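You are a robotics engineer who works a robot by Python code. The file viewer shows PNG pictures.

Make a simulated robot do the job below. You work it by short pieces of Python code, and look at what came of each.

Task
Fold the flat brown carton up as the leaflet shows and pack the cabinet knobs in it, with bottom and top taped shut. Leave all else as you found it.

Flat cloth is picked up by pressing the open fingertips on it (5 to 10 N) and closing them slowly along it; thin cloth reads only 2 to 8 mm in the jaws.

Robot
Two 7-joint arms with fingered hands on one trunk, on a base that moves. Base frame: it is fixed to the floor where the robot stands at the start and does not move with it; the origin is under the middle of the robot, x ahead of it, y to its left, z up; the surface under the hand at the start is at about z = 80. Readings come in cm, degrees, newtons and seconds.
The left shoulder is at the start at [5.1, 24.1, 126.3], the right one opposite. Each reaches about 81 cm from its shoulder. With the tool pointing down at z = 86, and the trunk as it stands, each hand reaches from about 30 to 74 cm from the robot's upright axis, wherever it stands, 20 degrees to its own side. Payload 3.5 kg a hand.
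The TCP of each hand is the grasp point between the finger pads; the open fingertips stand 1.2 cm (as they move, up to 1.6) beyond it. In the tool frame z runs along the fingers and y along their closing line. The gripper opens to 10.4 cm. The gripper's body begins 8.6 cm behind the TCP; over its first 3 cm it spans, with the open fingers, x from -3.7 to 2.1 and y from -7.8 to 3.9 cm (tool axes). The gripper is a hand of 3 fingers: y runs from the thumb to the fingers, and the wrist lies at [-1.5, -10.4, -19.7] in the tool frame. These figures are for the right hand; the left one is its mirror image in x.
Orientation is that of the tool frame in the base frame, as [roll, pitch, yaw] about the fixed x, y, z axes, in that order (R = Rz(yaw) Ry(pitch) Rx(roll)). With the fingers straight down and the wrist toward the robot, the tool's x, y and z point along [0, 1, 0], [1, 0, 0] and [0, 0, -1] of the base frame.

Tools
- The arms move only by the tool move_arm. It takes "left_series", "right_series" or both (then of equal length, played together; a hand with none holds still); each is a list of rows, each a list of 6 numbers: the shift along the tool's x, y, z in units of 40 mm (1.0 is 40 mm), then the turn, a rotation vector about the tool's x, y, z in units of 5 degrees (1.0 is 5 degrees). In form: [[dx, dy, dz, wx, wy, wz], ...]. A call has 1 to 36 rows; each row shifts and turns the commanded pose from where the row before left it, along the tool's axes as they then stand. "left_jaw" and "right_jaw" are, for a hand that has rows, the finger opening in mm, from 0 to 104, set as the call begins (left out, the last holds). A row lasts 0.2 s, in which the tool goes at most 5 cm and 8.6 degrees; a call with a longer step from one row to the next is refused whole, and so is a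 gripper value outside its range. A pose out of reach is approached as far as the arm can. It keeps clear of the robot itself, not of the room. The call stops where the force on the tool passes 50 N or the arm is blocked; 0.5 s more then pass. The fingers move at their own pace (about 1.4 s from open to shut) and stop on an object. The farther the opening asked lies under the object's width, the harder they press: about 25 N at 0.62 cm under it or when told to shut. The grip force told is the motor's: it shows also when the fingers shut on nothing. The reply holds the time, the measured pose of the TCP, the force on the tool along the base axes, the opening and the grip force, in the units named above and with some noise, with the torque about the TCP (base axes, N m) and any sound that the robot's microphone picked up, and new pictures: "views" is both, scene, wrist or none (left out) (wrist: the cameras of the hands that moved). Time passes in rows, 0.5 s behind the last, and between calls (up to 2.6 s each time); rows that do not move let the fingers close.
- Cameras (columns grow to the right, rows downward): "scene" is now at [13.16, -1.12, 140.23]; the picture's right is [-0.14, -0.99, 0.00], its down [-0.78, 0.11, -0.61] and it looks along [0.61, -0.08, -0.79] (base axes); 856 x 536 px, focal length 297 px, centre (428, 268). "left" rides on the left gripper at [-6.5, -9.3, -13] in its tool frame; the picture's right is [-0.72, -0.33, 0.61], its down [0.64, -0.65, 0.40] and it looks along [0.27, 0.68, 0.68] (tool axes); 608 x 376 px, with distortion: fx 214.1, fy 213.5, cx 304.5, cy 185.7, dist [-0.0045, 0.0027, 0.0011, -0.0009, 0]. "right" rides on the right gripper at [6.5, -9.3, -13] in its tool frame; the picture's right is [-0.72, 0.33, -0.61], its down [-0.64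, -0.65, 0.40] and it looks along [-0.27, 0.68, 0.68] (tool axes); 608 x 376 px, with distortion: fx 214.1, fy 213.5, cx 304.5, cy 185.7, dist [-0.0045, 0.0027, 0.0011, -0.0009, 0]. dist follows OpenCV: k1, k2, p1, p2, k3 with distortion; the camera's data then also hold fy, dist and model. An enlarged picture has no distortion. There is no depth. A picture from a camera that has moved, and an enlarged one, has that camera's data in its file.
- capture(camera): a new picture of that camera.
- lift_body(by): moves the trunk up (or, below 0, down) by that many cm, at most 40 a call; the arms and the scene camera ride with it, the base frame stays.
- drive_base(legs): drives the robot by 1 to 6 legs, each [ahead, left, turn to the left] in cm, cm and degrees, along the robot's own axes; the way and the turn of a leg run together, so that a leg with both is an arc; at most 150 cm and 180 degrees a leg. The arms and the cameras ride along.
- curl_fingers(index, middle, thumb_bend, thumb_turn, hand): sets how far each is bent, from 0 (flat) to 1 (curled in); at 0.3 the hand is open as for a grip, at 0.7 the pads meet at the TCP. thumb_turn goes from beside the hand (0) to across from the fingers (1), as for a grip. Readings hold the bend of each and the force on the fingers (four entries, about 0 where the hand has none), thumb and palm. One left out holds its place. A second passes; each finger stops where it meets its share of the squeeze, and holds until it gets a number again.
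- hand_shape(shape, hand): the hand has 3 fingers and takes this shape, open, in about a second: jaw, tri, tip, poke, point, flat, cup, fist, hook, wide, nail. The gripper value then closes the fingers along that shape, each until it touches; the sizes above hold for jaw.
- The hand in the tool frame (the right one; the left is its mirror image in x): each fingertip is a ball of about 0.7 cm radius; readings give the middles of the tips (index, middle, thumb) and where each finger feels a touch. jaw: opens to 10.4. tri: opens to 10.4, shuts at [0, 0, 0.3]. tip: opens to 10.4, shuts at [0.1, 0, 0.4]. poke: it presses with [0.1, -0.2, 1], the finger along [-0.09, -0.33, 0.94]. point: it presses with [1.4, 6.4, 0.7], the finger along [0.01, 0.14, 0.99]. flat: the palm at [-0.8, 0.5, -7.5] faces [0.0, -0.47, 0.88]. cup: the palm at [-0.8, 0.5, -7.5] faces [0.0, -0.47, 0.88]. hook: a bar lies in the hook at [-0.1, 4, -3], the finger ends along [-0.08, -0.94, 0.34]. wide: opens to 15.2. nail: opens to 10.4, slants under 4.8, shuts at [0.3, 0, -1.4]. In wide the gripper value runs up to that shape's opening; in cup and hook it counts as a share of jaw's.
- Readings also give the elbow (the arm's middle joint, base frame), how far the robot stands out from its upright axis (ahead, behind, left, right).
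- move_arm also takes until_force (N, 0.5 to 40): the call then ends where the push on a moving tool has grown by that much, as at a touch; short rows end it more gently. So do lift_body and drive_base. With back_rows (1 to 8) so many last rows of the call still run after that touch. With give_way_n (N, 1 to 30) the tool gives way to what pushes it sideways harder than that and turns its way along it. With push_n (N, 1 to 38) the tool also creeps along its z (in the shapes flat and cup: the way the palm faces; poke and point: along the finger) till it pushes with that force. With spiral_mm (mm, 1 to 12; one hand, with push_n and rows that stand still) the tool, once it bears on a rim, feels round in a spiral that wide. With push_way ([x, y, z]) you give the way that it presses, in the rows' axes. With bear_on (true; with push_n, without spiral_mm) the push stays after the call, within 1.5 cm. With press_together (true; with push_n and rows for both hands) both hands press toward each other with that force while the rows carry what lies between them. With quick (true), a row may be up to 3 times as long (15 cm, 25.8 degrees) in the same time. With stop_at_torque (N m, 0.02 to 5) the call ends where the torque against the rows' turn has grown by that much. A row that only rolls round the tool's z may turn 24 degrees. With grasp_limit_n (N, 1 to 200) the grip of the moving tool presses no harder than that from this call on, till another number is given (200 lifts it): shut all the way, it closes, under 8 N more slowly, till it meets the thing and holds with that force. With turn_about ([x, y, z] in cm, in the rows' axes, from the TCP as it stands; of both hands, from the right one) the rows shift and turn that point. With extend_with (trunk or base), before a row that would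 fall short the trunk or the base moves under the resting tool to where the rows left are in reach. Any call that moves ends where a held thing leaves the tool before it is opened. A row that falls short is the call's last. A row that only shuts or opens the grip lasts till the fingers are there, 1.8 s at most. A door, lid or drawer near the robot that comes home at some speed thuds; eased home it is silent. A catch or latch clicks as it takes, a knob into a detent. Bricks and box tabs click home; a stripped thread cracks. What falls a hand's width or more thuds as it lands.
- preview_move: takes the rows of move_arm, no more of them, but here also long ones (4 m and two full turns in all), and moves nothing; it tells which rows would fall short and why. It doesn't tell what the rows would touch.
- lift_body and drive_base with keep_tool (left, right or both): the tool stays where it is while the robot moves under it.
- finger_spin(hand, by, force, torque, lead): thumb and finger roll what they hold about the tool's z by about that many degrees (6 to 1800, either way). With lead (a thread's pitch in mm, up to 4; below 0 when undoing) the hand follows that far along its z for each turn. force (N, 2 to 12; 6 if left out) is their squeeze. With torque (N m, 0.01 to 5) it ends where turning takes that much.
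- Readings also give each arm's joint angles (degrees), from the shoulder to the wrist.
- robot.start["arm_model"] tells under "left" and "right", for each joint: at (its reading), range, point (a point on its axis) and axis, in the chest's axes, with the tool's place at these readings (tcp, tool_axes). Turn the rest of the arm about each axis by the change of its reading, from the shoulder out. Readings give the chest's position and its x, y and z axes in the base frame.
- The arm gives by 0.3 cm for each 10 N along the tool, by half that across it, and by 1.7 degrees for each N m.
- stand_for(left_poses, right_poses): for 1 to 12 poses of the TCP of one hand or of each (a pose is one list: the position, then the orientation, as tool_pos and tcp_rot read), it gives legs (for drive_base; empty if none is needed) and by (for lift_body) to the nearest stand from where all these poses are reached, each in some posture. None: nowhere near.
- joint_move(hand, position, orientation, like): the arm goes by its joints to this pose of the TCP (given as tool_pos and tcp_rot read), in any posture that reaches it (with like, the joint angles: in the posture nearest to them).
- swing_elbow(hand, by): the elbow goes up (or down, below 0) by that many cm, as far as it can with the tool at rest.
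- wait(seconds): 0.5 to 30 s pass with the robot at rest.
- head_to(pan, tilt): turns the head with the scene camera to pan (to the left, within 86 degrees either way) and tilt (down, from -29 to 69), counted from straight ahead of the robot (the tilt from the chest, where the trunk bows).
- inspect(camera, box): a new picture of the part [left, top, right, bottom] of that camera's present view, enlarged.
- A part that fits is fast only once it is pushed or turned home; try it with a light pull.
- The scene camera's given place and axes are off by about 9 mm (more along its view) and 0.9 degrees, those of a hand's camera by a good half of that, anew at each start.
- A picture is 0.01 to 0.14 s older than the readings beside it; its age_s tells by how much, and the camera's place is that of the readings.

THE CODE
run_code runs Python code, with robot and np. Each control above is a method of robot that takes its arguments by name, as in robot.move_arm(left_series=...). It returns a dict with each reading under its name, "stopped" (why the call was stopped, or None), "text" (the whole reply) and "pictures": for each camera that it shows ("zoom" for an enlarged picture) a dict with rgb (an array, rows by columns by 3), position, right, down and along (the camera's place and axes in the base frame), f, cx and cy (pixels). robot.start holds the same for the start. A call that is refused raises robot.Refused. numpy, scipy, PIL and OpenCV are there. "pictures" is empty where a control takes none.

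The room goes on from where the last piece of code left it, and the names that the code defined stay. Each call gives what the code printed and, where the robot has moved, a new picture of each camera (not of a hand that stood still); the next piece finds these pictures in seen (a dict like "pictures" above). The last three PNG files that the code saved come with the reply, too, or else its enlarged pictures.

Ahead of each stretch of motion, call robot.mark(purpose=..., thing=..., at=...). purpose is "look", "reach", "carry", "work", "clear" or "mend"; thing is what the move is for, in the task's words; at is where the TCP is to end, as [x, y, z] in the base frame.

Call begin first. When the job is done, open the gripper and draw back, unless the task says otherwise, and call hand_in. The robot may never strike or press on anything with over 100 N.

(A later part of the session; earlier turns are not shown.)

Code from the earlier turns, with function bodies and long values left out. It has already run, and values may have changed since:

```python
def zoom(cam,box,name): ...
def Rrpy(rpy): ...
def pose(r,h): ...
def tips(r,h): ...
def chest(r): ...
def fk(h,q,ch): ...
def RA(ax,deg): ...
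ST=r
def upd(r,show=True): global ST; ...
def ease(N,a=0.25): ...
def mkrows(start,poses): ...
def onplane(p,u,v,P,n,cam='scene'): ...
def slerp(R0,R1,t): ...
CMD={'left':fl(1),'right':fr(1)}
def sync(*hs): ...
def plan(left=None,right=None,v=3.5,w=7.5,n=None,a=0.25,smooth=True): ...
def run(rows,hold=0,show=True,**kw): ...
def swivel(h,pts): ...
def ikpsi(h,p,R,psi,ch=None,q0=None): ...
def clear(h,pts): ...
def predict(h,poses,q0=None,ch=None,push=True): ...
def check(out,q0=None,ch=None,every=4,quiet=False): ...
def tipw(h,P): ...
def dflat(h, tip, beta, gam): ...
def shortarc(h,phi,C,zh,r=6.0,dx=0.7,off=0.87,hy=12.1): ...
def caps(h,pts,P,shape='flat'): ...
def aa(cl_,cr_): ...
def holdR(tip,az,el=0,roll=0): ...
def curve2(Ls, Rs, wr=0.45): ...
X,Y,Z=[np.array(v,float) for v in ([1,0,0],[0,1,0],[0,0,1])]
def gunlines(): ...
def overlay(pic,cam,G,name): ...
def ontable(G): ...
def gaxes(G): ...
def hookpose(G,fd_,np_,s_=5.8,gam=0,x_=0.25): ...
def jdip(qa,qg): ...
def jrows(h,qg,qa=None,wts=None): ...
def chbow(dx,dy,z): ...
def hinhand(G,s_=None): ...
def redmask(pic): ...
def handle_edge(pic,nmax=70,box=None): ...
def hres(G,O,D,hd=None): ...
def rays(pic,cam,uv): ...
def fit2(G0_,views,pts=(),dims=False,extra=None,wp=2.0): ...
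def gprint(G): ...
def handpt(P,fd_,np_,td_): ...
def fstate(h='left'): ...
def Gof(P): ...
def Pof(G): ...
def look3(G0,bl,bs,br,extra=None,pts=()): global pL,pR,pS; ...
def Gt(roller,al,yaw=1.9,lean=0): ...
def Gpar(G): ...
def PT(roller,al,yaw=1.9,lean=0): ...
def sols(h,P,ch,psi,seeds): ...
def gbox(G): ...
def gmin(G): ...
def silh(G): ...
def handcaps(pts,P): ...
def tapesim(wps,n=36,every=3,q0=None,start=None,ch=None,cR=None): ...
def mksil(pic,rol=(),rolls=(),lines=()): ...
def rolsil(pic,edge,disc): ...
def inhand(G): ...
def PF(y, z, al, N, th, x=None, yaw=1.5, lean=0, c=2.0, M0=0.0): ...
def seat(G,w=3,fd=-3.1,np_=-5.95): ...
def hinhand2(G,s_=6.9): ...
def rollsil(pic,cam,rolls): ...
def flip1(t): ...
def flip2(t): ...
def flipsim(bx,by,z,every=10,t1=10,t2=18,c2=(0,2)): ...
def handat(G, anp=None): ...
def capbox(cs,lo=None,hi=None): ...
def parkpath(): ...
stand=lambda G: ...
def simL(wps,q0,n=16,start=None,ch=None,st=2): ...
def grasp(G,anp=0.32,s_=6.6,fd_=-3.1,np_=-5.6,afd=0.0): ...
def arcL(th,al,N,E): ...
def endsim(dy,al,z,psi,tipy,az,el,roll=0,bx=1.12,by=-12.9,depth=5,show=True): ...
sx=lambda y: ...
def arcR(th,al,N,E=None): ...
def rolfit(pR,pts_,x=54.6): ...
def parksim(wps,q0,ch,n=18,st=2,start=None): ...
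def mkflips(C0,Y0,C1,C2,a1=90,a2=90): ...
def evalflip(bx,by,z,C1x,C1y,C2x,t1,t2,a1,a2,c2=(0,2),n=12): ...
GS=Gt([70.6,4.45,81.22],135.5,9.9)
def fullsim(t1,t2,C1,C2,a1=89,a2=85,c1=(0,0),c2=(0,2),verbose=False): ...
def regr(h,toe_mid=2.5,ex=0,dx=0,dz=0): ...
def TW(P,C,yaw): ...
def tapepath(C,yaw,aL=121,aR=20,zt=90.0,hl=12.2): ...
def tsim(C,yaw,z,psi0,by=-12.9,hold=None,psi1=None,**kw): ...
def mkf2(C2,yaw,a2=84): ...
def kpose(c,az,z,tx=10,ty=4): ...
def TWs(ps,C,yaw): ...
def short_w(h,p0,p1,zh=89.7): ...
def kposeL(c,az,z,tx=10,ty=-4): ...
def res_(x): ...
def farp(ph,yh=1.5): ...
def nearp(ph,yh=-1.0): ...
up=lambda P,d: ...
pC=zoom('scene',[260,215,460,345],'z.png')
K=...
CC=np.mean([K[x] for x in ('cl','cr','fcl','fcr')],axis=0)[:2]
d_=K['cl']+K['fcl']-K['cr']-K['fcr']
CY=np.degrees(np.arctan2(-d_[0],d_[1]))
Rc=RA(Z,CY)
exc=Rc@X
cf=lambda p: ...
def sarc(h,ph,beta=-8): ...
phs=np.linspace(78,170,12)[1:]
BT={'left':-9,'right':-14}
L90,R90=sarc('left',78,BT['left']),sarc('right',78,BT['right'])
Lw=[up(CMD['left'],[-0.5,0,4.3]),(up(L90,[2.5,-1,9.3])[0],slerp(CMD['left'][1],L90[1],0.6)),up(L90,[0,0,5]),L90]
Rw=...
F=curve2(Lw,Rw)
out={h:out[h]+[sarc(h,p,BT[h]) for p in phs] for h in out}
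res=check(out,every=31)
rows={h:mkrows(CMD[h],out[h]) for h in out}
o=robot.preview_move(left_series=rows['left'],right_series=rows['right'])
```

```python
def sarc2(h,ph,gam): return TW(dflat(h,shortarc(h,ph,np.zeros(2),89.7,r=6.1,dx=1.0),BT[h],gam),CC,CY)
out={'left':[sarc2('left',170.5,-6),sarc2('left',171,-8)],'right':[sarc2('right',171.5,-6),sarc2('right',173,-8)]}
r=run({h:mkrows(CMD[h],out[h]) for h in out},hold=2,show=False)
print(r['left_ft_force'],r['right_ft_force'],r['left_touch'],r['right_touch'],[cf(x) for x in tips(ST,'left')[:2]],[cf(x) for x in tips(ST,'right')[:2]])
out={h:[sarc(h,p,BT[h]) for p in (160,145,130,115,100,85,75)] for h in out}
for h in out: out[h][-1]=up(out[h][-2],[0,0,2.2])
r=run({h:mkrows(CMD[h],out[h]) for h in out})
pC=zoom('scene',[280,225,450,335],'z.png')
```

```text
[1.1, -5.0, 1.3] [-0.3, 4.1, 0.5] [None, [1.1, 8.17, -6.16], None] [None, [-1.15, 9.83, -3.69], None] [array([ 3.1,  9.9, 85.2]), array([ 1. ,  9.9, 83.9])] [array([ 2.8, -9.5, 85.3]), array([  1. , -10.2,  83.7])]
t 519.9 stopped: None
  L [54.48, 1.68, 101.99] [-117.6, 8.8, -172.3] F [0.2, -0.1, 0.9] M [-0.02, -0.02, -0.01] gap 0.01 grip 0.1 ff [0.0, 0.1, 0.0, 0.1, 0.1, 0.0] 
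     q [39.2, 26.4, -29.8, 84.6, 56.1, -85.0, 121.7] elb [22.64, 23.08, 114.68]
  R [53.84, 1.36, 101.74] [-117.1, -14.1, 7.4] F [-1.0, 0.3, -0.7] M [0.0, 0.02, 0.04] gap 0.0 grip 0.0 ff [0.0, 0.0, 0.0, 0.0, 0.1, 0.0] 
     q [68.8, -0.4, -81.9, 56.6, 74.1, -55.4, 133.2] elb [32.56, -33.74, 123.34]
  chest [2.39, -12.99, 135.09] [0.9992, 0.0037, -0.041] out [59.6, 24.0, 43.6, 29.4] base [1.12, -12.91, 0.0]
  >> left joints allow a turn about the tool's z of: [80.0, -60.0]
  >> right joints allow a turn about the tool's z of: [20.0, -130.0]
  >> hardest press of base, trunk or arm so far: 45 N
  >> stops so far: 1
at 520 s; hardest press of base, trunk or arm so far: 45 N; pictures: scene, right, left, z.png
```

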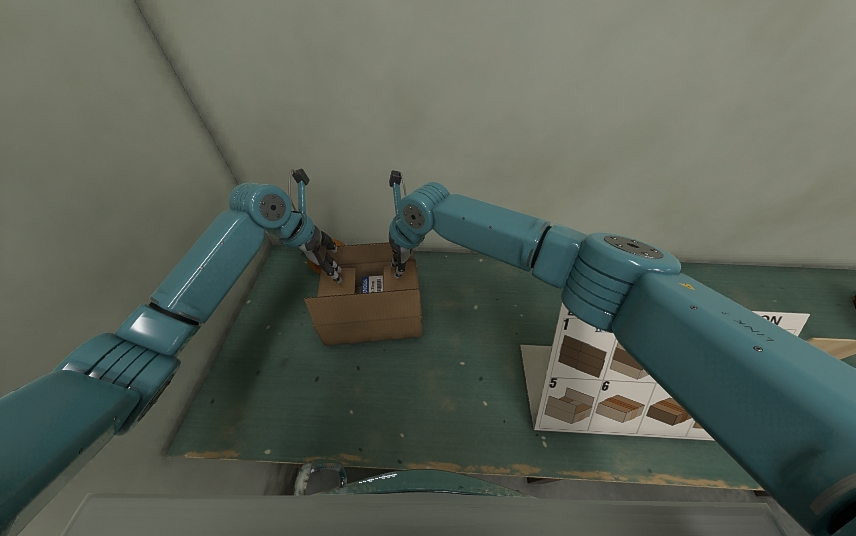

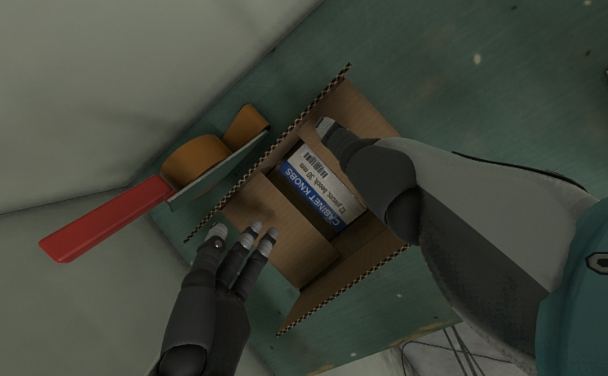

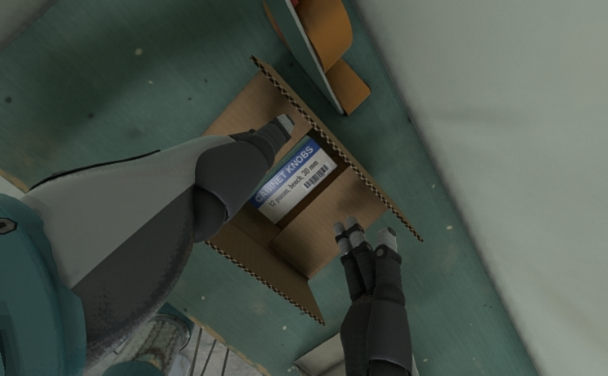

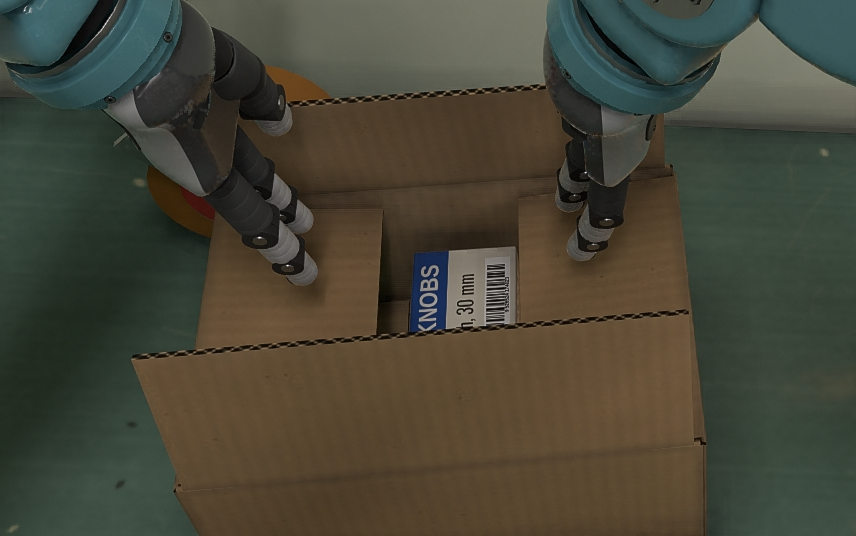

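```python
K={nm:onplane(pC,u,v,[0,0,z],Z) for nm,(u,v,z) in dict(cl=(175,491,90),cr=(706,443,90),fcr=(674,170,90)).items()}
for k_,v in K.items(): print(k_,np.round(v,2))
d_=K['cl']-K['cr']; CY=np.degrees(np.arctan2(-d_[0],d_[1])); CC=((K['cl']+K['fcr'])/2)[:2]; print(CC,CY)
Rc=RA(Z,CY); exc=Rc@X; eyc=Rc@Y
for nm,(u,v) in dict(Ltip=(383,209),Rtip=(518,197)).items(): print(nm,cf(onplane(pC,u,v,np.array([*CC,0])+8.0*exc,exc)))
for nm,(u,v) in dict(nl=(132,357),nr=(690,312),f1=(290,103),f2=(545,87)).items(): print(nm,cf(onplane(pC,u,v,[0,0,98.4],Z)))
Lw=[up(CMD['left'],[0,0,3]),(up(CMD['left'],[2.5,-1,7.6])[0],slerp(CMD['left'][1],farp(0)[1],0.4)),up(farp(0),-0.8*exc+[0,0,5.5]),up(farp(5),0.3*exc)]
Rw=[up(CMD['right'],[0,0,3]),(up(CMD['right'],[-5,-1.5,7.6])[0],slerp(CMD['right'][1],nearp(0)[1],0.15)),(up(nearp(0),[-1.0,-1,7.0])[0],slerp(CMD['right'][1],nearp(0)[1],0.82)),up(nearp(5),-1.0*exc)]
F=curve2(Lw,Rw); rows,out=plan(left=F['left'],right=F['right'],v=3.2,a=0.12); res=check(out,every=30)
print([cf(tipw('right',P)).tolist() for P in out['right'][3:]]); print([cf(tipw('left',P)).tolist() for P in out['left'][3:]])
```

```text
cl [43.52 12.82 90.  ]
cr [ 46.61 -11.54  90.  ]
fcr [63.6  -9.29 90.  ]
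[53.56  1.76] 7.236408079142863
Ltip [ 8.   3.6 89.2]
Rtip [ 8.  -3.7 89.4]
nl [-6.8 11.9 98.4]
nr [ -6.8 -11.8  98.4]
f1 [ 7.5  6.5 98.4]
f2 [ 7.4 -5.9 98.4]
l 19 [ 61.9  -2.3 104.8] [ 48  19 -33  73  48 -74 117] psi 37 elb [ 26.6  19.3 116.2] wr [ 52.3   9.3 121.2] 
left min clearance {'lwall': 8.9, 'leaf': 43.1, 'bwall': 19.1, 'bench': 27.9} max err 0.0 0.0
r 19 [35.1 -6.  93. ] [  73   10 -120  108   10  -61   94] psi 95 elb [ 32.4 -39.5 123.6] wr [ 26.1 -15.2 111.4] 
right min clearance {'lwall': 44.2, 'leaf': 12.8, 'bwall': 21.0, 'bench': 25.2} max err 0.0 0.0
arm-arm 13.6
[[-0.5, -8.2, 101.6], [-1.2, -8.6, 102.4], [-1.7, -8.9, 102.9], [-2.4, -9.1, 103.3], [-3.2, -9.2, 103.6], [-4.1, -9.2, 103.7], [-5.0, -9.1, 103.7], [-6.0, -8.9, 103.7], [-6.9, -8.4, 103.5], [-7.7, -7.9, 103.1], [-8.4, -7.1, 102.7], [-8.9, -6.2, 102.2], [-9.2, -5.2, 101.5], [-9.5, -4.0, 100.4], [-9.7, -2.7, 98.6], [-9.8, -1.5, 96.9], [-9.9, -1.0, 96.3]]
[[3.6, 5.3, 100.6], [4.5, 4.8, 101.0], [5.1, 4.5, 101.1], [5.7, 4.0, 101.2], [6.2, 3.6, 101.3], [6.8, 3.2, 101.4], [7.3, 2.8, 101.5], [7.7, 2.5, 101.6], [8.2, 2.2, 101.6], [8.6, 1.9, 101.7], [8.9, 1.7, 101.7], [9.2, 1.6, 101.8], [9.5, 1.5, 101.8], [9.7, 1.5, 100.8], [9.8, 1.5, 98.9], [9.8, 1.5, 97.0], [9.9, 1.5, 96.4]]
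at 520 s; hardest press of base, trunk or arm so far: 45 N; pictures: none, as the robot has not moved
```

```python
robot.mark(purpose='reach',thing='long top flaps',at=[float(x) for x in np.round(out['right'][-1][0],1)])
r=run(rows,show=False); print(r['stopped'],r['right_elbow'])
r=upd(robot.swing_elbow(hand='right',by=float(108.7-r['right_elbow'][2])),False); print(r['right_elbow'],r['right_joint angles'])
phs=5+85*ease(18,0.15)
out={'left':[farp(p) for p in phs],'right':[nearp(p) for p in phs]}
rows={h:mkrows(CMD[h],out[h]) for h in out}
robot.mark(purpose='work',thing='long top flaps',at=[float(x) for x in np.round(out['right'][-1][0],1)])
r=run(rows,until_force=14)
print([cf(x) for x in tips(ST,'left')],[cf(x) for x in tips(ST,'right')])
pC=zoom('scene',[280,225,450,335],'z.png')
```

```text
None [31.91, -40.11, 123.02]
[17.97, -41.74, 108.18] [26.9, 14.3, -71.1, 108.1, 1.6, -66.3, 39.7]
t 531.5 stopped: None
  L [58.49, -2.78, 100.09] [-118.0, 9.9, -172.7] F [-2.2, -0.3, 6.0] M [0.38, 0.25, 0.13] gap 0.01 grip 0.1 ff [0.0, 5.8, 0.0, 0.1, 0.0, 0.0] 
     q [45.5, 16.7, -33.0, 69.4, 50.8, -79.9, 118.1] elb [26.2, 18.18, 115.22]
  R [43.29, -2.66, 85.93] [158.9, 0.4, 117.9] F [-2.3, -0.2, 4.6] M [0.11, -0.5, 0.13] gap 0.0 grip 0.1 ff [0.0, 4.4, 0.0, 0.1, 0.0, 0.0] 
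     q [20.8, 1.7, -64.7, 76.0, -29.4, -40.1, 58.4] elb [15.35, -35.1, 106.68]
  chest [2.22, -12.92, 135.04] [0.9992, 0.0037, -0.0399] out [62.1, 24.0, 38.5, 30.5] base [1.12, -12.91, 0.0]
  >> left_touch: [-, [2.18, 11.29, -1.73], -]
  >> right_touch: [-, [-1.08, 10.61, -1.59], -]
  >> left joints allow a turn about the tool's z of: [80.0, -40.0]
  >> right joints allow a turn about the tool's z of: [10.0, -80.0]
  >> hardest press of base, trunk or arm so far: 45 N
  >> stops so far: 1
[array([ 6.8,  1.5, 93.1]), array([ 4.2,  1.4, 91.5]), array([ 8.8,  1.7, 97.9])] [array([-3.6,  0.9, 91.7]), array([-1.7, -0.8, 91.7]), array([-8.8,  1.9, 92.4])]
at 532 s; hardest press of base, trunk or arm so far: 45 N; pictures: scene, right, left, z.png
```

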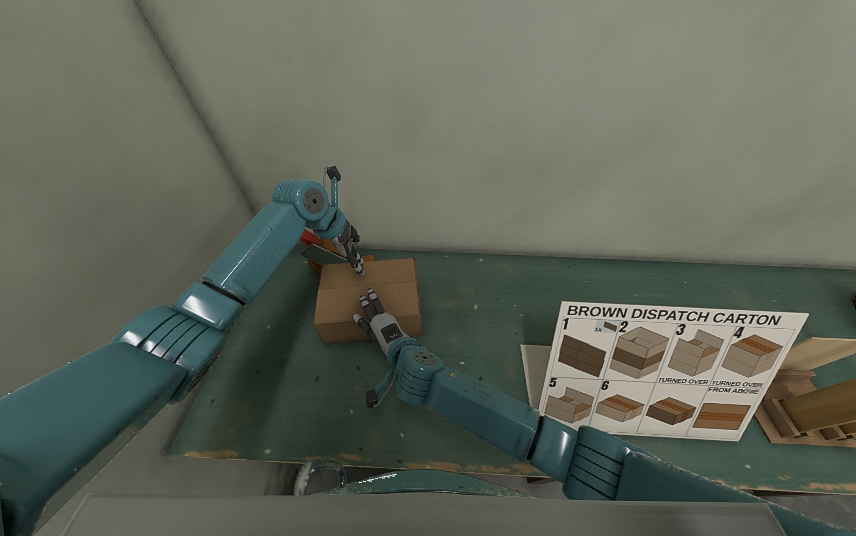

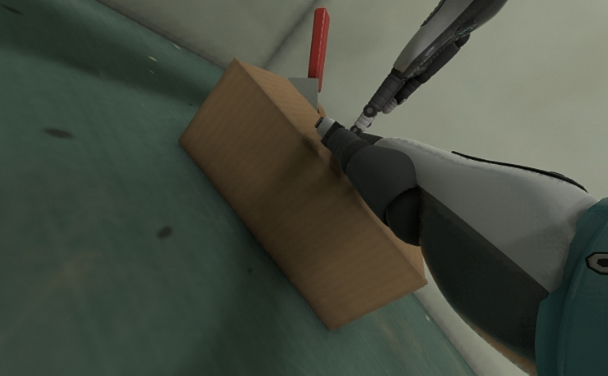

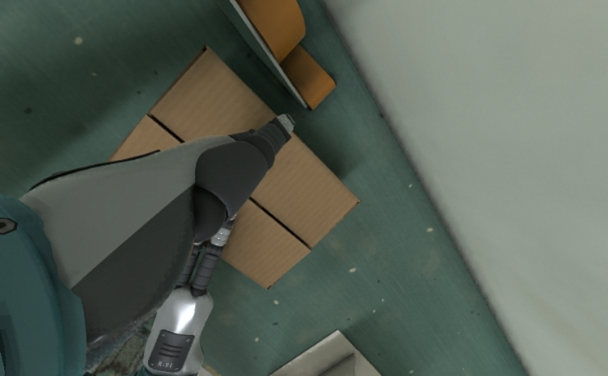

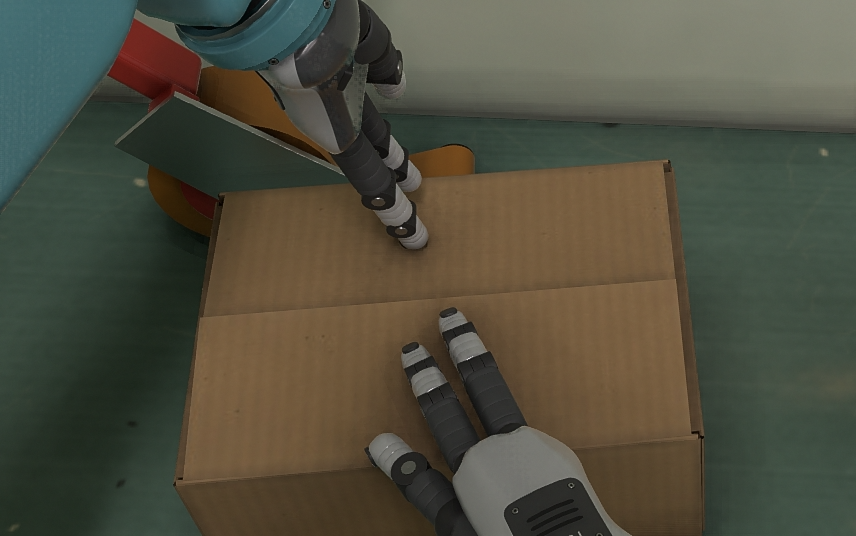

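```python
K={nm:onplane(pC,u,v,[0,0,z],Z) for nm,(u,v,z) in dict(cl=(175,484,90.2),cr=(703,435,90.2),fcr=(671,163,90.2),fcl=(219,195,90.2)).items()}
CC=np.mean(list(K.values()),axis=0)[:2]; d_=K['cl']+K['fcl']-K['cr']-K['fcr']; CY=np.degrees(np.arctan2(-d_[0],d_[1])); print(CC,CY,np.linalg.norm(d_)/2)
Rc=RA(Z,CY); exc=Rc@X; eyc=Rc@Y
for C_,yw,zz,by in (((53.6,1.8),7.2,118,-12.9),((55.5,3.0),7.2,118,-15.5),((55,3.5),7.2,117,-15.5)):
    tsim(C_,yw,zz,5,by=by,psi1=60,zt=90.4,hold=TW(holdR([-5.8,-1.0,90.6],25,2),C_,yw))
```

```text
[53.85  1.81] 7.165761450060457 24.366950516076788
C (53.6, 1.8) yaw 7.2 z 118 R [ 25  11 -69 118 -21 -65  45] [ 18. -40.  89.] [ 26. -15.  97.] {'leaf': 4.4, 'benc': 2.5} 
    0 [ 10   9  31 111  94 -35  61] psi 9 elb [12. 18. 88.] wr [34. 30. 99.] lw 2.9 aa 12.0 roller fing leaf  
    1 [ 10  18  27 117  83 -29  80] psi 16 elb [12. 22. 90.] wr [ 34.  30. 104.] lw 2.9 aa 11.1 roller fing leaf  
    2 [ 14  18  22 124  63 -34  91] psi 15 elb [14. 21. 90.] wr [ 35.  26. 107.] lw 6.3 aa 10.0 roller fing leaf  
    3 [ 25   8  -4 131  19 -48  99] psi 9 elb [20. 15. 90.] wr [ 37.  11. 112.] lw 17.7 aa 2.7 roller fing leaf  
    4 [ 65  19 -64 115 -10 -69 138] psi 57 elb [ 33.  19. 103.] wr [ 39.  -7. 113.] lw 13.4 aa 2.3 roller fing leaf  
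    5 [ 78 -12 -84  74  -4 -72 129] psi 71 elb [ 36.   2. 108.] wr [ 41. -25. 109.] lw 22.9 aa 8.0 fore hand leaf (np.float64(4.5), 'cam') 
    6 [ 77 -21 -89  57  -2 -67 125] psi 73 elb [ 34.  -2. 108.] wr [ 42. -29. 105.] lw 22.9 aa 6.0 fore hand leaf (np.float64(1.7), 'cam') 
    7 [ 71 -23 -93  44  -7 -61 128] psi 74 elb [ 32.  -3. 106.] wr [ 43. -28.  99.] lw 22.9 aa 2.4 fore hand leaf (np.float64(1.0), 'cam') ERR 3.2
C (55.5, 3.0) yaw 7.2 z 118 R [ 29   4 -69 109 -21 -64  46] [ 20. -39.  90.] [ 27. -13.  97.] {'leaf': 3.1, 'benc': 3.0} 
    0 [ 16  12  34 103  97 -40  58] psi 6 elb [14. 16. 89.] wr [36. 31. 99.] lw 1.6 aa 12.0 roller fing leaf  
    1 [ 17  17  32 108  88 -37  73] psi 10 elb [15. 19. 90.] wr [ 36.  31. 104.] lw 1.6 aa 11.1 roller fing leaf  
    2 [ 19  19  26 115  73 -37  82] psi 13 elb [16. 20. 91.] wr [ 37.  28. 107.] lw 5.1 aa 10.0 roller fing leaf  
    3 [ 27   9   3 126  30 -48  91] psi 8 elb [20. 13. 90.] wr [ 39.  13. 112.] lw 19.3 aa 2.7 roller fing leaf  
    4 [ 64  25 -60 115  -7 -63 137] psi 57 elb [ 32.  19. 103.] wr [ 41.  -6. 113.] lw 13.1 aa 2.3 roller fing leaf  
    5 [ 78  -5 -82  78  -3 -70 127] psi 70 elb [ 36.   3. 108.] wr [ 43. -24. 109.] lw 25.5 aa 7.4 fore hand leaf (np.float64(6.1), 'cam') 
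    6 [ 77 -13 -87  64  -3 -67 123] psi 72 elb [ 35.  -1. 107.] wr [ 44. -28. 105.] lw 25.5 aa 5.4 fore hand leaf (np.float64(3.6), 'cam') 
    7 [ 72 -17 -91  53  -7 -61 126] psi 73 elb [ 33.  -3. 105.] wr [ 44. -28.  99.] lw 25.5 aa 1.9 fore hand leaf (np.float64(2.8), 'cam') 
C (55, 3.5) yaw 7.2 z 117 R [ 30   3 -70 110 -21 -67  46] [ 20. -39.  89.] [ 27. -13.  97.] {'leaf': 2.2, 'benc': 2.1} 
    0 [ 17  12  36 104  95 -42  61] psi 6 elb [15. 16. 88.] wr [36. 32. 99.] lw 1.1 aa 12.0 roller fing leaf  
    1 [ 18  17  34 110  86 -39  76] psi 9 elb [15. 19. 89.] wr [ 36.  32. 104.] lw 1.1 aa 11.1 roller fing leaf  
    2 [ 20  19  28 117  72 -40  84] psi 11 elb [16. 20. 90.] wr [ 36.  28. 107.] lw 4.6 aa 10.0 roller fing leaf  
    3 [ 28   9   5 128  31 -50  92] psi 7 elb [21. 14. 90.] wr [ 38.  13. 112.] lw 19.1 aa 2.7 roller fing leaf  
    4 [ 64  26 -59 118  -5 -65 135] psi 57 elb [ 33.  19. 102.] wr [ 40.  -5. 113.] lw 12.8 aa 2.3 roller fing leaf  
    5 [ 78  -3 -81  82  -3 -72 125] psi 70 elb [ 37.   4. 107.] wr [ 43. -23. 109.] lw 25.5 aa 7.1 fore hand leaf (np.float64(6.1), 'cam') 
    6 [ 77 -11 -86  69  -2 -70 122] psi 72 elb [ 36.  -0. 106.] wr [ 43. -27. 105.] lw 25.5 aa 5.2 fore hand leaf (np.float64(3.1), 'cam') 
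    7 [ 73 -15 -91  59  -6 -65 125] psi 72 elb [ 34.  -2. 104.] wr [ 43. -28.  99.] lw 25.5 aa 1.7 fore hand leaf (np.float64(2.3), 'cam')
at 532 s; hardest press of base, trunk or arm so far: 45 N; pictures: none, as the robot has not moved
```

```python
sync(); sh=np.array([1.5,0.3,0]); CC2=CC+sh[:2]
Lw=[up(farp(90),[0,0,-0.45]),up(farp(90),sh*0.5+[0,0,-0.45]),up(farp(90),sh+[0,0,-0.45])]
Lw=[(P[0]+(pose(ST,'left')[0]-farp(90)[0])*[1,1,0],P[1]) for P in Lw]
HR=lambda x,y,z,az,el,C=None:TW(holdR([x,y,z],az,el),CC2 if C is None else C,CY)
Rw=[HR(-1.5,-1.4,91.1,19,5,CC),HR(1.2,-2.6,91.1,17,2.5,CC+sh[:2]*0.5),HR(3.6,-3.2,90.85,16,1.5)]
F=curve2(Lw,Rw); rows,out=plan(left=F['left'],right=F['right'],v=1.0,w=3,a=0.2); res=check(out,every=4)
print([('%.1f %s %s'%aa(caps('left',xl[3],Pl),caps('right',xr[3],Pr))) for xl,Pl,xr,Pr in zip(res['left'],out['left'],res['right'],out['right'])][-3:])
robot.mark(purpose='work',thing='hold the long top flaps shut',at=[float(x) for x in np.round(Rw[-1][0],1)])
r=run(rows,hold=2)
CC_=CC; CC=CC2
print([cf(x) for x in tips(ST,'left')],[cf(x) for x in tips(ST,'right')])
pC=zoom('scene',[280,225,450,335],'z.png')
```

```text
l 3 [58.6 -2.7 99.4] [ 45  16 -33  67  51 -78 116] psi 35 elb [ 25.9  18.2 115.1] wr [ 52.4   9.4 117.1] 
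l 7 [59.5 -2.6 99.4] [ 47  15 -33  64  52 -77 115] psi 35 elb [ 26.5  17.8 115.7] wr [ 53.3   9.5 117.1] 
l 10 [60.  -2.5 99.4] [ 48  15 -33  62  52 -77 114] psi 35 elb [ 26.9  17.5 116. ] wr [ 53.7   9.6 117.1] 
left min clearance {'lwall': 14.2, 'leaf': 42.0, 'bwall': 17.7, 'bench': 28.3} max err 0.0 0.0
r 3 [45.1 -2.9 84.9] [ 28   2 -75  69 -36 -40  77] psi 37 elb [ 18.1 -35.4 108. ] wr [ 29.9 -11.8  98.7] 
r 7 [48.9 -3.  84.6] [ 32  -1 -76  59 -40 -36  86] psi 42 elb [ 20.  -33.6 109.3] wr [ 33.  -11.7  97.7] 
r 10 [51.  -3.  84.3] [ 34  -4 -75  51 -43 -33  90] psi 43 elb [ 20.8 -32.1 110. ] wr [ 34.8 -11.5  97.3] 
right min clearance {'lwall': 44.2, 'leaf': 12.1, 'bwall': 35.6, 'bench': 11.1} max err 0.0 0.0
arm-arm 19.8
['1.3 fing fing', '1.0 fing fing', '0.9 fing fing']
t 534.6 stopped: None
  L [60.04, -2.71, 99.88] [-117.3, 10.2, -172.8] F [-0.4, -2.5, 10.9] M [0.5, 0.08, 0.01] gap 0.01 grip 0.1 ff [0.1, 10.5, 0.1, 0.1, 0.1, 0.0] 
     q [48.0, 14.8, -32.5, 62.2, 51.6, -77.5, 114.0] elb [27.33, 17.42, 116.0]
  R [50.66, -2.96, 84.57] [152.8, -0.2, 113.3] F [-3.9, 0.2, 9.6] M [0.23, -0.69, 0.05] gap 9.58 grip 0.0 ff [1.0, 5.9, 0.0, 0.0, 2.6, 0.0] 
     q [31.1, -4.4, -68.8, 52.5, -46.1, -31.3, 86.7] elb [20.01, -31.78, 109.14]
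  chest [2.2, -13.01, 135.07] [0.9992, 0.0037, -0.0393] out [63.7, 24.0, 37.4, 29.8] base [1.12, -12.91, 0.0]
  >> left_mean force: [-1.14, -2.6, 10.67]
  >> left_touch: [-, [1.43, 11.29, -1.78], -]
  >> right_mean force: [-4.0, 0.04, 8.82]
  >> right_touch: [[1.11, 9.19, -1.91], [-1.12, 10.31, -1.28], [2.67, 2.55, -6.12]]
  >> left joints allow a turn about the tool's z of: [70.0, -30.0]
  >> right joints allow a turn about the tool's z of: [10.0, -80.0]
  >> hardest press of base, trunk or arm so far: 45 N
  >> stops so far: 1
[array([ 6.6,  1.2, 92.8]), array([ 4.7,  1. , 91.3]), array([ 8.5,  1.4, 97.6])] [array([ 1.5, -1.4, 91. ]), array([ 3.2, -3.2, 91. ]), array([-3.6,  0.3, 91.4])]
at 535 s; hardest press of base, trunk or arm so far: 45 N; pictures: scene, right, left, z.png
```

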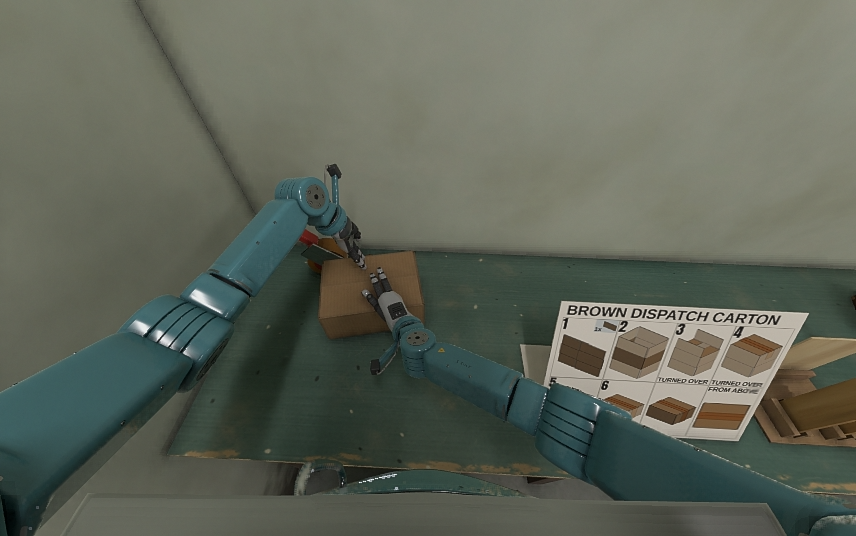

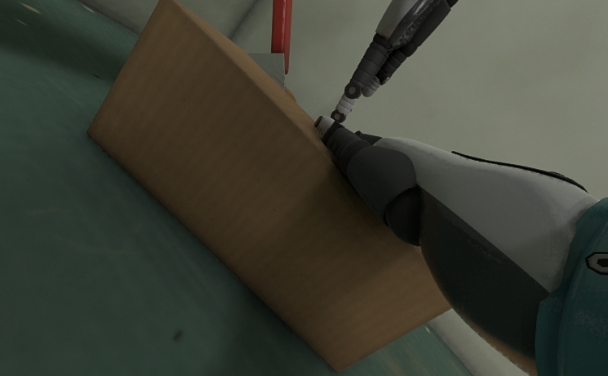

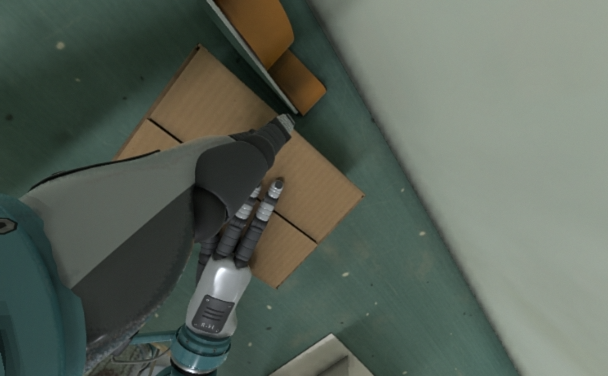

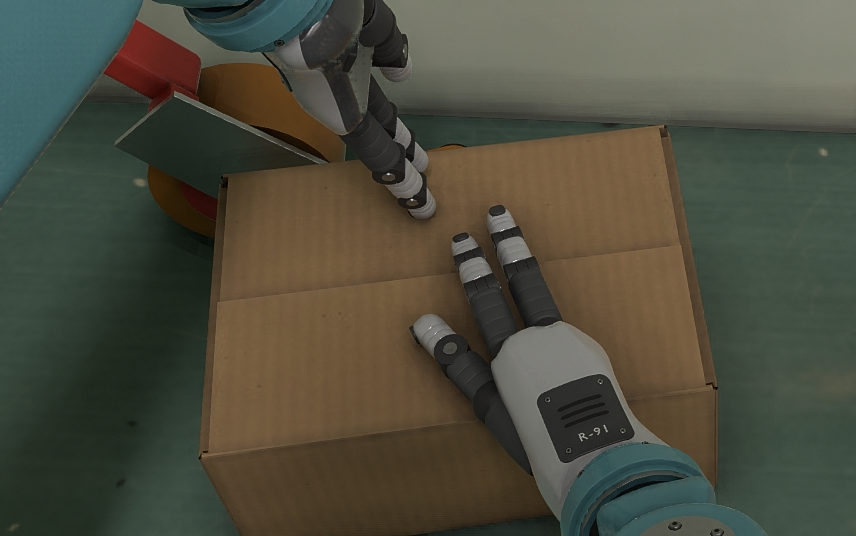

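```python
K={nm:onplane(pC,u,v,[0,0,z],Z) for nm,(u,v,z) in dict(cl=(199,458,90.2),cr=(717,387,90.2),fcr=(666,127,90.2),fcl=(222,177,90.2)).items()}
CC=np.mean(list(K.values()),axis=0)[:2]; d_=K['cl']+K['fcl']-K['cr']-K['fcr']; CY=np.degrees(np.arctan2(-d_[0],d_[1])); print(CC,CY,np.linalg.norm(d_)/2,np.round(K['fcl'],1))
Rc=RA(Z,CY); exc=Rc@X; eyc=Rc@Y
for zz,by in ((119.5,-15.5),(119.5,-17)):
    tsim(CC,CY,zz,5,by=by,psi1=60,zt=90.4,hold=TW(holdR([-5.8,-1.0,90.6],22,2),CC,CY))
pG=zoom('scene',[255,205,375,290],'z.png'); overlay(pG,'scene',GS,'z.png')
pL=zoom('left',[170,0,370,140],'zl.png'); overlay(pL,'left',GS,'zl.png')
```

```text
[55.83  1.59] 10.38146317314263 24.37602032315578 [62.2 15.1 90.2]
C [55.83  1.59] yaw 10.38146317314263 z 119.5 R [ 27   7 -67 109 -20 -60  45] [ 19. -41.  91.] [ 28. -15.  97.] {'leaf': 4.7, 'benc': 4.2} 
    0 [ 11  10  31 106  98 -33  54] psi 8 elb [12. 15. 90.] wr [35. 29. 99.] lw 4.2 aa 11.9 roller fing leaf  
    1 [ 10  19  27 112  87 -26  73] psi 18 elb [12. 20. 91.] wr [ 35.  29. 104.] lw 4.2 aa 11.1 roller fing leaf  
    2 [ 13  19  22 119  65 -29  88] psi 17 elb [13. 20. 92.] wr [ 36.  25. 107.] lw 7.6 aa 9.9 roller fing leaf  
    3 [ 24   8  -1 126  21 -44  96] psi 8 elb [19. 13. 91.] wr [ 38.  10. 112.] lw 20.3 aa 2.7 roller fing leaf  
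    4 [ 64  21 -63 110 -12 -64 140] psi 58 elb [ 33.  17. 104.] wr [ 42.  -8. 113.] lw 15.0 aa 2.4 roller fing leaf  
    5 [ 77 -10 -83  66  -5 -66 129] psi 71 elb [ 35.   0. 109.] wr [ 45. -26. 109.] lw 25.6 aa 8.1 fore hand leaf (np.float64(6.8), 'wr') 
    6 [ 76 -21 -87  46  -4 -60 125] psi 72 elb [ 33.  -5. 109.] wr [ 46. -30. 105.] lw 25.6 aa 5.5 fore wr leaf (np.float64(3.4), 'wr') 
    7 [ 71 -23 -91  29  -8 -51 129] psi 74 elb [ 32.  -6. 107.] wr [ 49. -26.  98.] lw 25.6 aa 2.6 fore hand leaf (np.float64(5.4), 'cam') ERR 7.1
C [55.83  1.59] yaw 10.38146317314263 z 119.5 R [ 28   5 -68 106 -21 -60  46] [ 19. -41.  91.] [ 28. -15.  97.] {'leaf': 4.3, 'benc': 4.4} 
    0 [ 12  11  33 104  99 -35  53] psi 8 elb [12. 15. 90.] wr [35. 29. 99.] lw 4.2 aa 11.9 roller fing leaf  
    1 [ 12  19  30 110  90 -29  71] psi 15 elb [12. 18. 91.] wr [ 35.  29. 104.] lw 4.2 aa 11.1 roller fing leaf  
    2 [ 14  20  24 117  69 -30  84] psi 17 elb [13. 19. 92.] wr [ 36.  25. 107.] lw 7.6 aa 9.9 roller fing leaf  
    3 [ 24   8   2 125  25 -44  93] psi 7 elb [19. 11. 91.] wr [ 38.  10. 112.] lw 21.5 aa 2.7 roller fing leaf  
    4 [ 62  24 -61 111 -11 -63 139] psi 57 elb [ 32.  17. 104.] wr [ 42.  -8. 113.] lw 15.4 aa 2.4 roller fing leaf  
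    5 [ 76  -7 -82  70  -5 -67 128] psi 70 elb [ 36.   0. 109.] wr [ 45. -26. 109.] lw 27.1 aa 7.9 fore hand leaf (np.float64(6.8), 'wr') 
    6 [ 75 -17 -86  52  -4 -62 124] psi 72 elb [ 34.  -5. 109.] wr [ 46. -30. 105.] lw 27.1 aa 5.6 fore wr leaf (np.float64(3.4), 'wr') 
    7 [ 70 -23 -91  36  -9 -54 129] psi 72 elb [ 32.  -7. 107.] wr [ 46. -30.  99.] lw 27.1 aa 2.0 elb wr leaf (np.float64(3.1), 'wr') ERR 1.0
at 535 s; hardest press of base, trunk or arm so far: 45 N; pictures: z.png, zl.png
```

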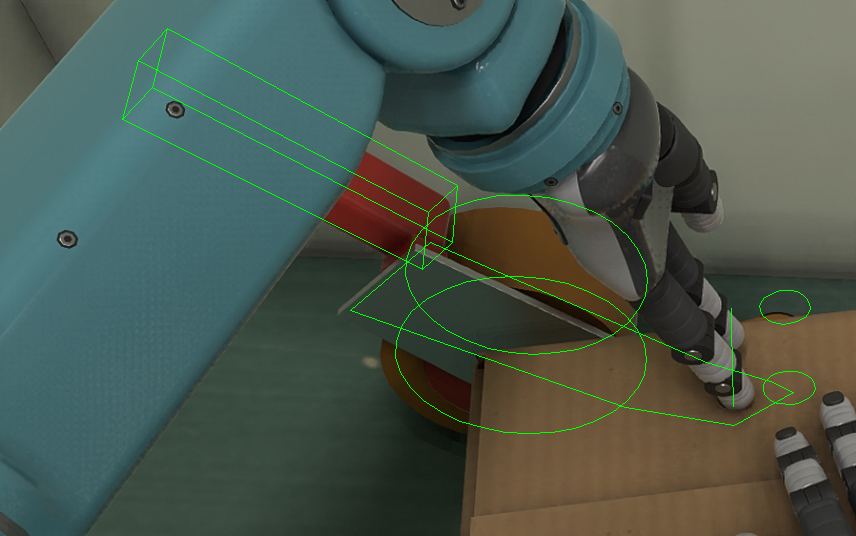

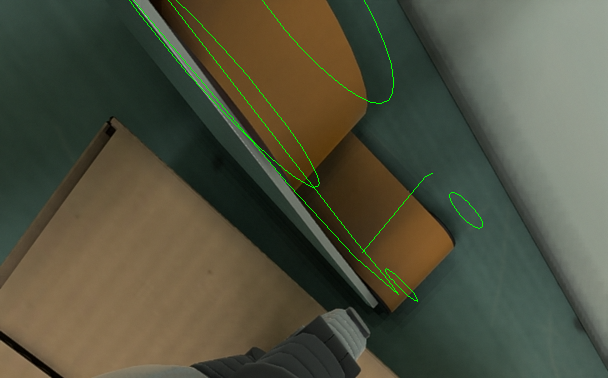

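```python
def keepsim(h,P,q,chs):
    for ch in chs:
        q,e,ea,pts=predict(h,[P],q,ch)[-1]; c=clear(h,pts)
        yield q,pts,c,e
zs=np.linspace(135,119.5,9); chs=[chbow(1.12,-12.9,z) for z in zs]+[chbow(1.12,y,119.5) for y in np.linspace(-12.9,-18,4)[1:]]
for q,pts,c,e in list(keepsim('right',CMD['right'],None,chs))[::2]+list(keepsim('right',CMD['right'],None,chs))[-1:]: print(np.round(q).astype(int),'psi',round(swivel('right',pts)),np.round(pts[3],1),'leaf %.1f bench %.1f'%(c['leaf'],c['bench']))
Lsb=(np.array([51.5,15.5,119.5]),Rrpy([-65.3,75.5,-117.2]))
Lw=[up(CMD['left'],[0,0,3]),(CMD['left'][0]+[-3,5,10],slerp(CMD['left'][1],Lsb[1],0.35)),Lsb]
rows,out=plan(left=Lw,v=3.3,a=0.15); res=check(out,every=3)
tsim(CC,CY,119.5,5,by=-18,psi1=60,zt=90.4,hold=TW(holdR([-5.8,-1.0,90.6],22,2),CC,CY))
```

```text
[ 33  -4 -72  53 -44 -33  88] psi 40 [ 20.5 -32.2 109.6] leaf 12.1 bench 11.1
[ 36   1 -76  67 -32 -41  79] psi 44 [ 22.2 -34.9 105.9] leaf 9.2 bench 11.1
[ 40   5 -79  78 -25 -49  75] psi 48 [ 24.3 -36.8 102.9] leaf 6.1 bench 11.1
[ 43   7 -78  88 -20 -56  70] psi 48 [ 25.7 -37.9  99.4] leaf 3.0 bench 11.1
[ 49   9 -79  96 -15 -64  69] psi 51 [ 28.2 -38.7  96.8] leaf -0.4 bench 10.0
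[ 49   2 -80  90 -16 -64  69] psi 49 [ 28.3 -38.7  97. ] leaf -0.4 bench 10.2
[ 50  -1 -80  86 -16 -63  70] psi 48 [ 28.3 -38.7  97.2] leaf -0.3 bench 10.4
l 2 [ 58.9  -0.8 106.3] [ 42  23 -30  86  48 -77 122] psi 37 elb [ 24.   21.6 114.7] wr [ 48.8  10.9 122.4] 
l 5 [ 56.    4.5 111.4] [ 26  35 -22 110  40 -63 125] psi 42 elb [ 16.8  27.4 112.9] wr [ 40.   15.3 122.7] 
l 8 [ 53.5  10.2 116.2] [  9  42 -10 120  33 -42 123] psi 47 elb [  9.5  30.8 112.6] wr [ 33.9  20.  121. ] 
l 11 [ 51.5  15.5 119.5] [ -4  44   0 119  30 -19 119] psi 52 elb [  4.6  31.8 113. ] wr [ 31.   24.3 118.4] 
left min clearance {'lwall': 1.6, 'leaf': 43.1, 'bwall': 17.7, 'bench': 26.1} max err 0.0 0.0
C [55.83  1.59] yaw 10.38146317314263 z 119.5 R [ 29   3 -69 104 -22 -61  47] [ 20. -41.  91.] [ 28. -15.  97.] {'leaf': 4.1, 'benc': 4.5} 
    0 [ 13  12  34 102 100 -37  53] psi 8 elb [13. 14. 90.] wr [35. 29. 99.] lw 4.2 aa 11.9 roller fing leaf  
    1 [ 13  18  31 108  91 -32  69] psi 14 elb [13. 17. 91.] wr [ 35.  29. 104.] lw 4.2 aa 11.1 roller fing leaf  
    2 [ 14  21  25 116  72 -31  82] psi 16 elb [14. 18. 92.] wr [ 36.  25. 107.] lw 7.6 aa 9.9 roller fing leaf  
    3 [ 24   9   4 125  27 -44  91] psi 8 elb [19. 11. 91.] wr [ 38.  10. 112.] lw 22.0 aa 2.7 roller fing leaf  
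    4 [ 61  25 -60 112 -10 -62 138] psi 57 elb [ 32.  17. 104.] wr [ 42.  -8. 113.] lw 15.7 aa 2.4 roller fing leaf  
    5 [ 76  -5 -82  72  -5 -67 128] psi 69 elb [ 36.   0. 108.] wr [ 45. -26. 109.] lw 28.1 aa 7.7 fore hand leaf (np.float64(6.8), 'wr') 
    6 [ 75 -15 -86  56  -5 -63 124] psi 71 elb [ 34.  -4. 108.] wr [ 46. -30. 105.] lw 28.1 aa 5.7 fore wr leaf (np.float64(3.4), 'wr') 
    7 [ 70 -20 -90  41  -9 -56 128] psi 71 elb [ 32.  -7. 107.] wr [ 46. -30.  99.] lw 28.1 aa 2.1 elb wr leaf (np.float64(2.5), 'wr')
at 535 s; hardest press of base, trunk or arm so far: 45 N; pictures: none, as the robot has not moved
```

```python
for psi in (10,18):
    q0=ikpsi('right',*CMD['right'],psi); L_=list(keepsim('right',CMD['right'],q0[0],chs)); print(psi,np.round(q0[0]),np.round(q0[3][3],1))
    for q,pts,c,e in (L_[4],L_[8],L_[-1]): print('   ',np.round(q).astype(int),'psi',round(swivel('right',pts)),np.round(pts[3],1),'leaf %.1f bench %.1f'%(c['leaf'],c['bench']))
Lsb=(np.array([53,8,120.0]),Rrpy([-100,76,-158]))
Lw=[up(CMD['left'],[0,0,3]),(CMD['left'][0]+[-2.5,3,11],slerp(CMD['left'][1],Lsb[1],0.35)),Lsb]
rows,out=plan(left=Lw,v=3.3,a=0.15); res=check(out,every=3)
```

```text
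10 [ 22. -11. -46.  51. -54. -22.  70.] [ 16.2 -29.3 108.2]
    [ 31   2 -65  78 -28 -45  63] psi 32 [ 20.7 -35.5 100.6] leaf 8.0 bench 11.1
    [ 46   8 -75  96 -16 -63  65] psi 46 [ 27.  -38.4  95.8] leaf 0.1 bench 9.0
    [ 51  -1 -82  86 -15 -64  72] psi 51 [ 29.  -38.9  97.7] leaf -0.6 bench 10.9
18 [ 25.  -9. -53.  51. -52. -25.  75.] [ 17.3 -30.2 108.5]
    [ 35   4 -71  78 -27 -47  68] psi 39 [ 22.3 -36.2 101.5] leaf 7.1 bench 11.1
    [ 48   8 -78  96 -15 -63  67] psi 49 [ 27.8 -38.6  96.5] leaf -0.2 bench 9.7
    [ 51  -1 -81  86 -16 -64  71] psi 50 [ 28.8 -38.8  97.6] leaf -0.5 bench 10.8
l 2 [ 59.3  -1.7 106.3] [ 44  21 -31  82  49 -79 120] psi 36 elb [ 25.1  20.7 115.4] wr [ 50.   10.3 122.8] 
l 5 [ 56.9   1.4 112. ] [ 34  31 -26 105  43 -70 122] psi 40 elb [ 20.1  25.6 113.7] wr [ 42.6  13.  124.7] 
l 8 [ 54.7   4.8 116.9] [ 21  38 -19 118  36 -53 119] psi 44 elb [ 14.5  29.1 113. ] wr [ 36.8  16.1 123.9] 
l 11 [ 53.   8. 120.] [ 10  42 -11 121  32 -34 114] psi 48 elb [  9.9  30.9 112.9] wr [ 33.7  19.2 121.9] 
left min clearance {'lwall': 2.3, 'leaf': 43.1, 'bwall': 17.7, 'bench': 26.4} max err 0.0 0.0
at 535 s; hardest press of base, trunk or arm so far: 45 N; pictures: none, as the robot has not moved
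```

```python
robot.mark(purpose='reach',thing='tape gun',at=[72,20,102])
r=upd(robot.lift_body(by=-8.0,keep_tool='both'))
pts=fk('right',np.array(ST['right_joint angles']),chest(ST))[2]; print(swivel('right',pts),clear('right',pts))
```

```text
t 536.6 stopped: None
  L [60.04, -2.65, 99.85] [-117.2, 10.5, -173.0] F [1.5, -2.7, 11.6] M [0.55, -0.05, -0.11] gap 0.01 grip 0.0 ff [0.0, 11.7, 0.1, 0.1, 0.1, 0.0] 
     q [52.8, 19.1, -32.1, 76.8, 54.4, -88.2, 123.4] elb [28.9, 19.47, 109.71]
  R [50.7, -2.93, 84.44] [153.4, -0.5, 113.1] F [-1.0, 0.2, 7.8] M [0.18, -0.38, -0.01] gap 0.0 grip 0.0 ff [3.4, 1.6, 0.1, 0.1, 2.9, 0.0] 
     q [35.3, 3.7, -70.7, 78.4, -26.0, -46.8, 68.4] elb [22.2, -36.15, 101.59]
  chest [3.71, -12.96, 127.31] [0.9969, 0.0037, -0.0789] out [63.8, 24.0, 39.8, 30.5] base [1.12, -12.91, 0.0]
  >> left_touch: [-, [1.45, 11.34, -1.76], -]
  >> right_touch: [[1.09, 7.96, -2.7], [-1.09, 10.25, -1.42], [3.37, 3.37, -5.01]]
  >> hardest press of base, trunk or arm so far: 45 N
  >> stops so far: 1
39.16396494695621 {'lwall': np.float64(44.25733983834567), 'leaf': np.float64(7.304281884703202), 'bwall': np.float64(35.77137211176534), 'bench': np.float64(11.334134017468504)}
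at 537 s; hardest press of base, trunk or arm so far: 45 N; pictures: scene, right
```

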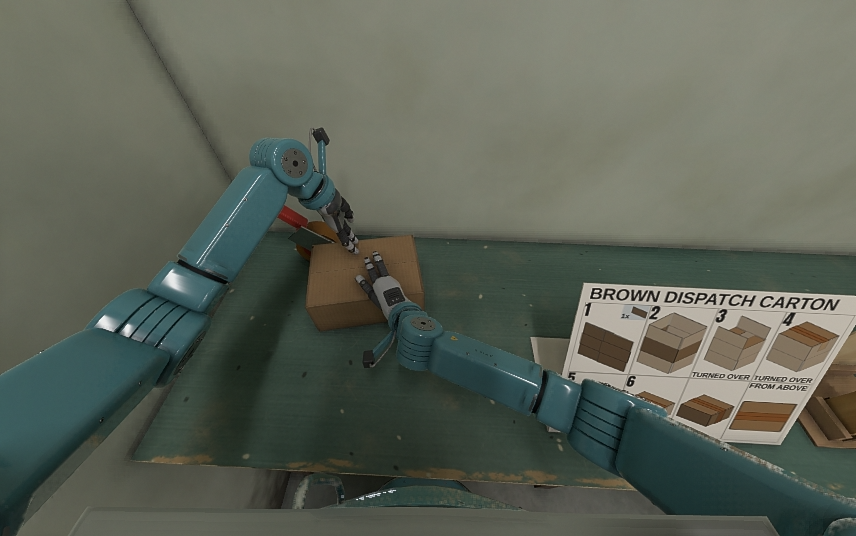

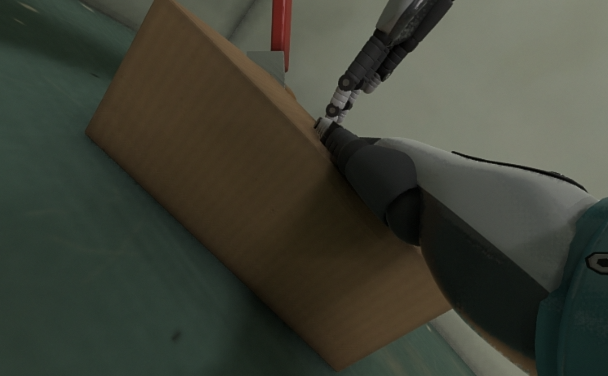

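```python
r=upd(robot.lift_body(by=-6.7,keep_tool='both'))
pts=fk('right',np.array(ST['right_joint angles']),chest(ST))[2]; print(swivel('right',pts),clear('right',pts))
pG=zoom('scene',[200,140,350,260],'z.png'); overlay(pG,'scene',GS,'z.png')
```

```text
t 538.3 stopped: None
  L [59.93, -2.75, 99.87] [-117.1, 10.6, -173.1] F [1.3, -2.5, 11.6] M [0.61, -0.03, -0.07] gap 0.01 grip 0.1 ff [0.0, 12.4, 0.0, 0.0, 0.0, 0.0] 
     q [59.0, 20.5, -29.7, 85.8, 57.2, -97.5, 130.3] elb [31.6, 20.5, 104.25]
  R [50.69, -2.95, 84.41] [153.5, -0.7, 113.0] F [-0.7, 0.2, 7.8] M [0.31, -0.17, 0.06] gap 0.0 grip 0.0 ff [0.0, 1.4, 0.0, 0.0, 6.0, 0.0] 
     q [39.7, 6.3, -69.4, 94.3, -18.4, -59.2, 60.1] elb [24.78, -37.47, 95.34]
  chest [5.46, -13.04, 120.57] [0.992, 0.0037, -0.1263] out [63.8, 24.0, 40.5, 30.7] base [1.12, -12.91, 0.0]
  >> left_touch: [-, [1.52, 11.26, -1.9], -]
  >> right_touch: [-, [-1.1, 10.36, -1.35], [4.08, 5.38, -4.16]]
  >> hardest press of base, trunk or arm so far: 45 N
  >> stops so far: 1
38.77689247536762 {'lwall': np.float64(44.391496544729236), 'leaf': np.float64(1.8871927917986833), 'bwall': np.float64(35.678432988850396), 'bench': np.float64(8.498001320769003)}
at 539 s; hardest press of base, trunk or arm so far: 45 N; pictures: scene, z.png
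```

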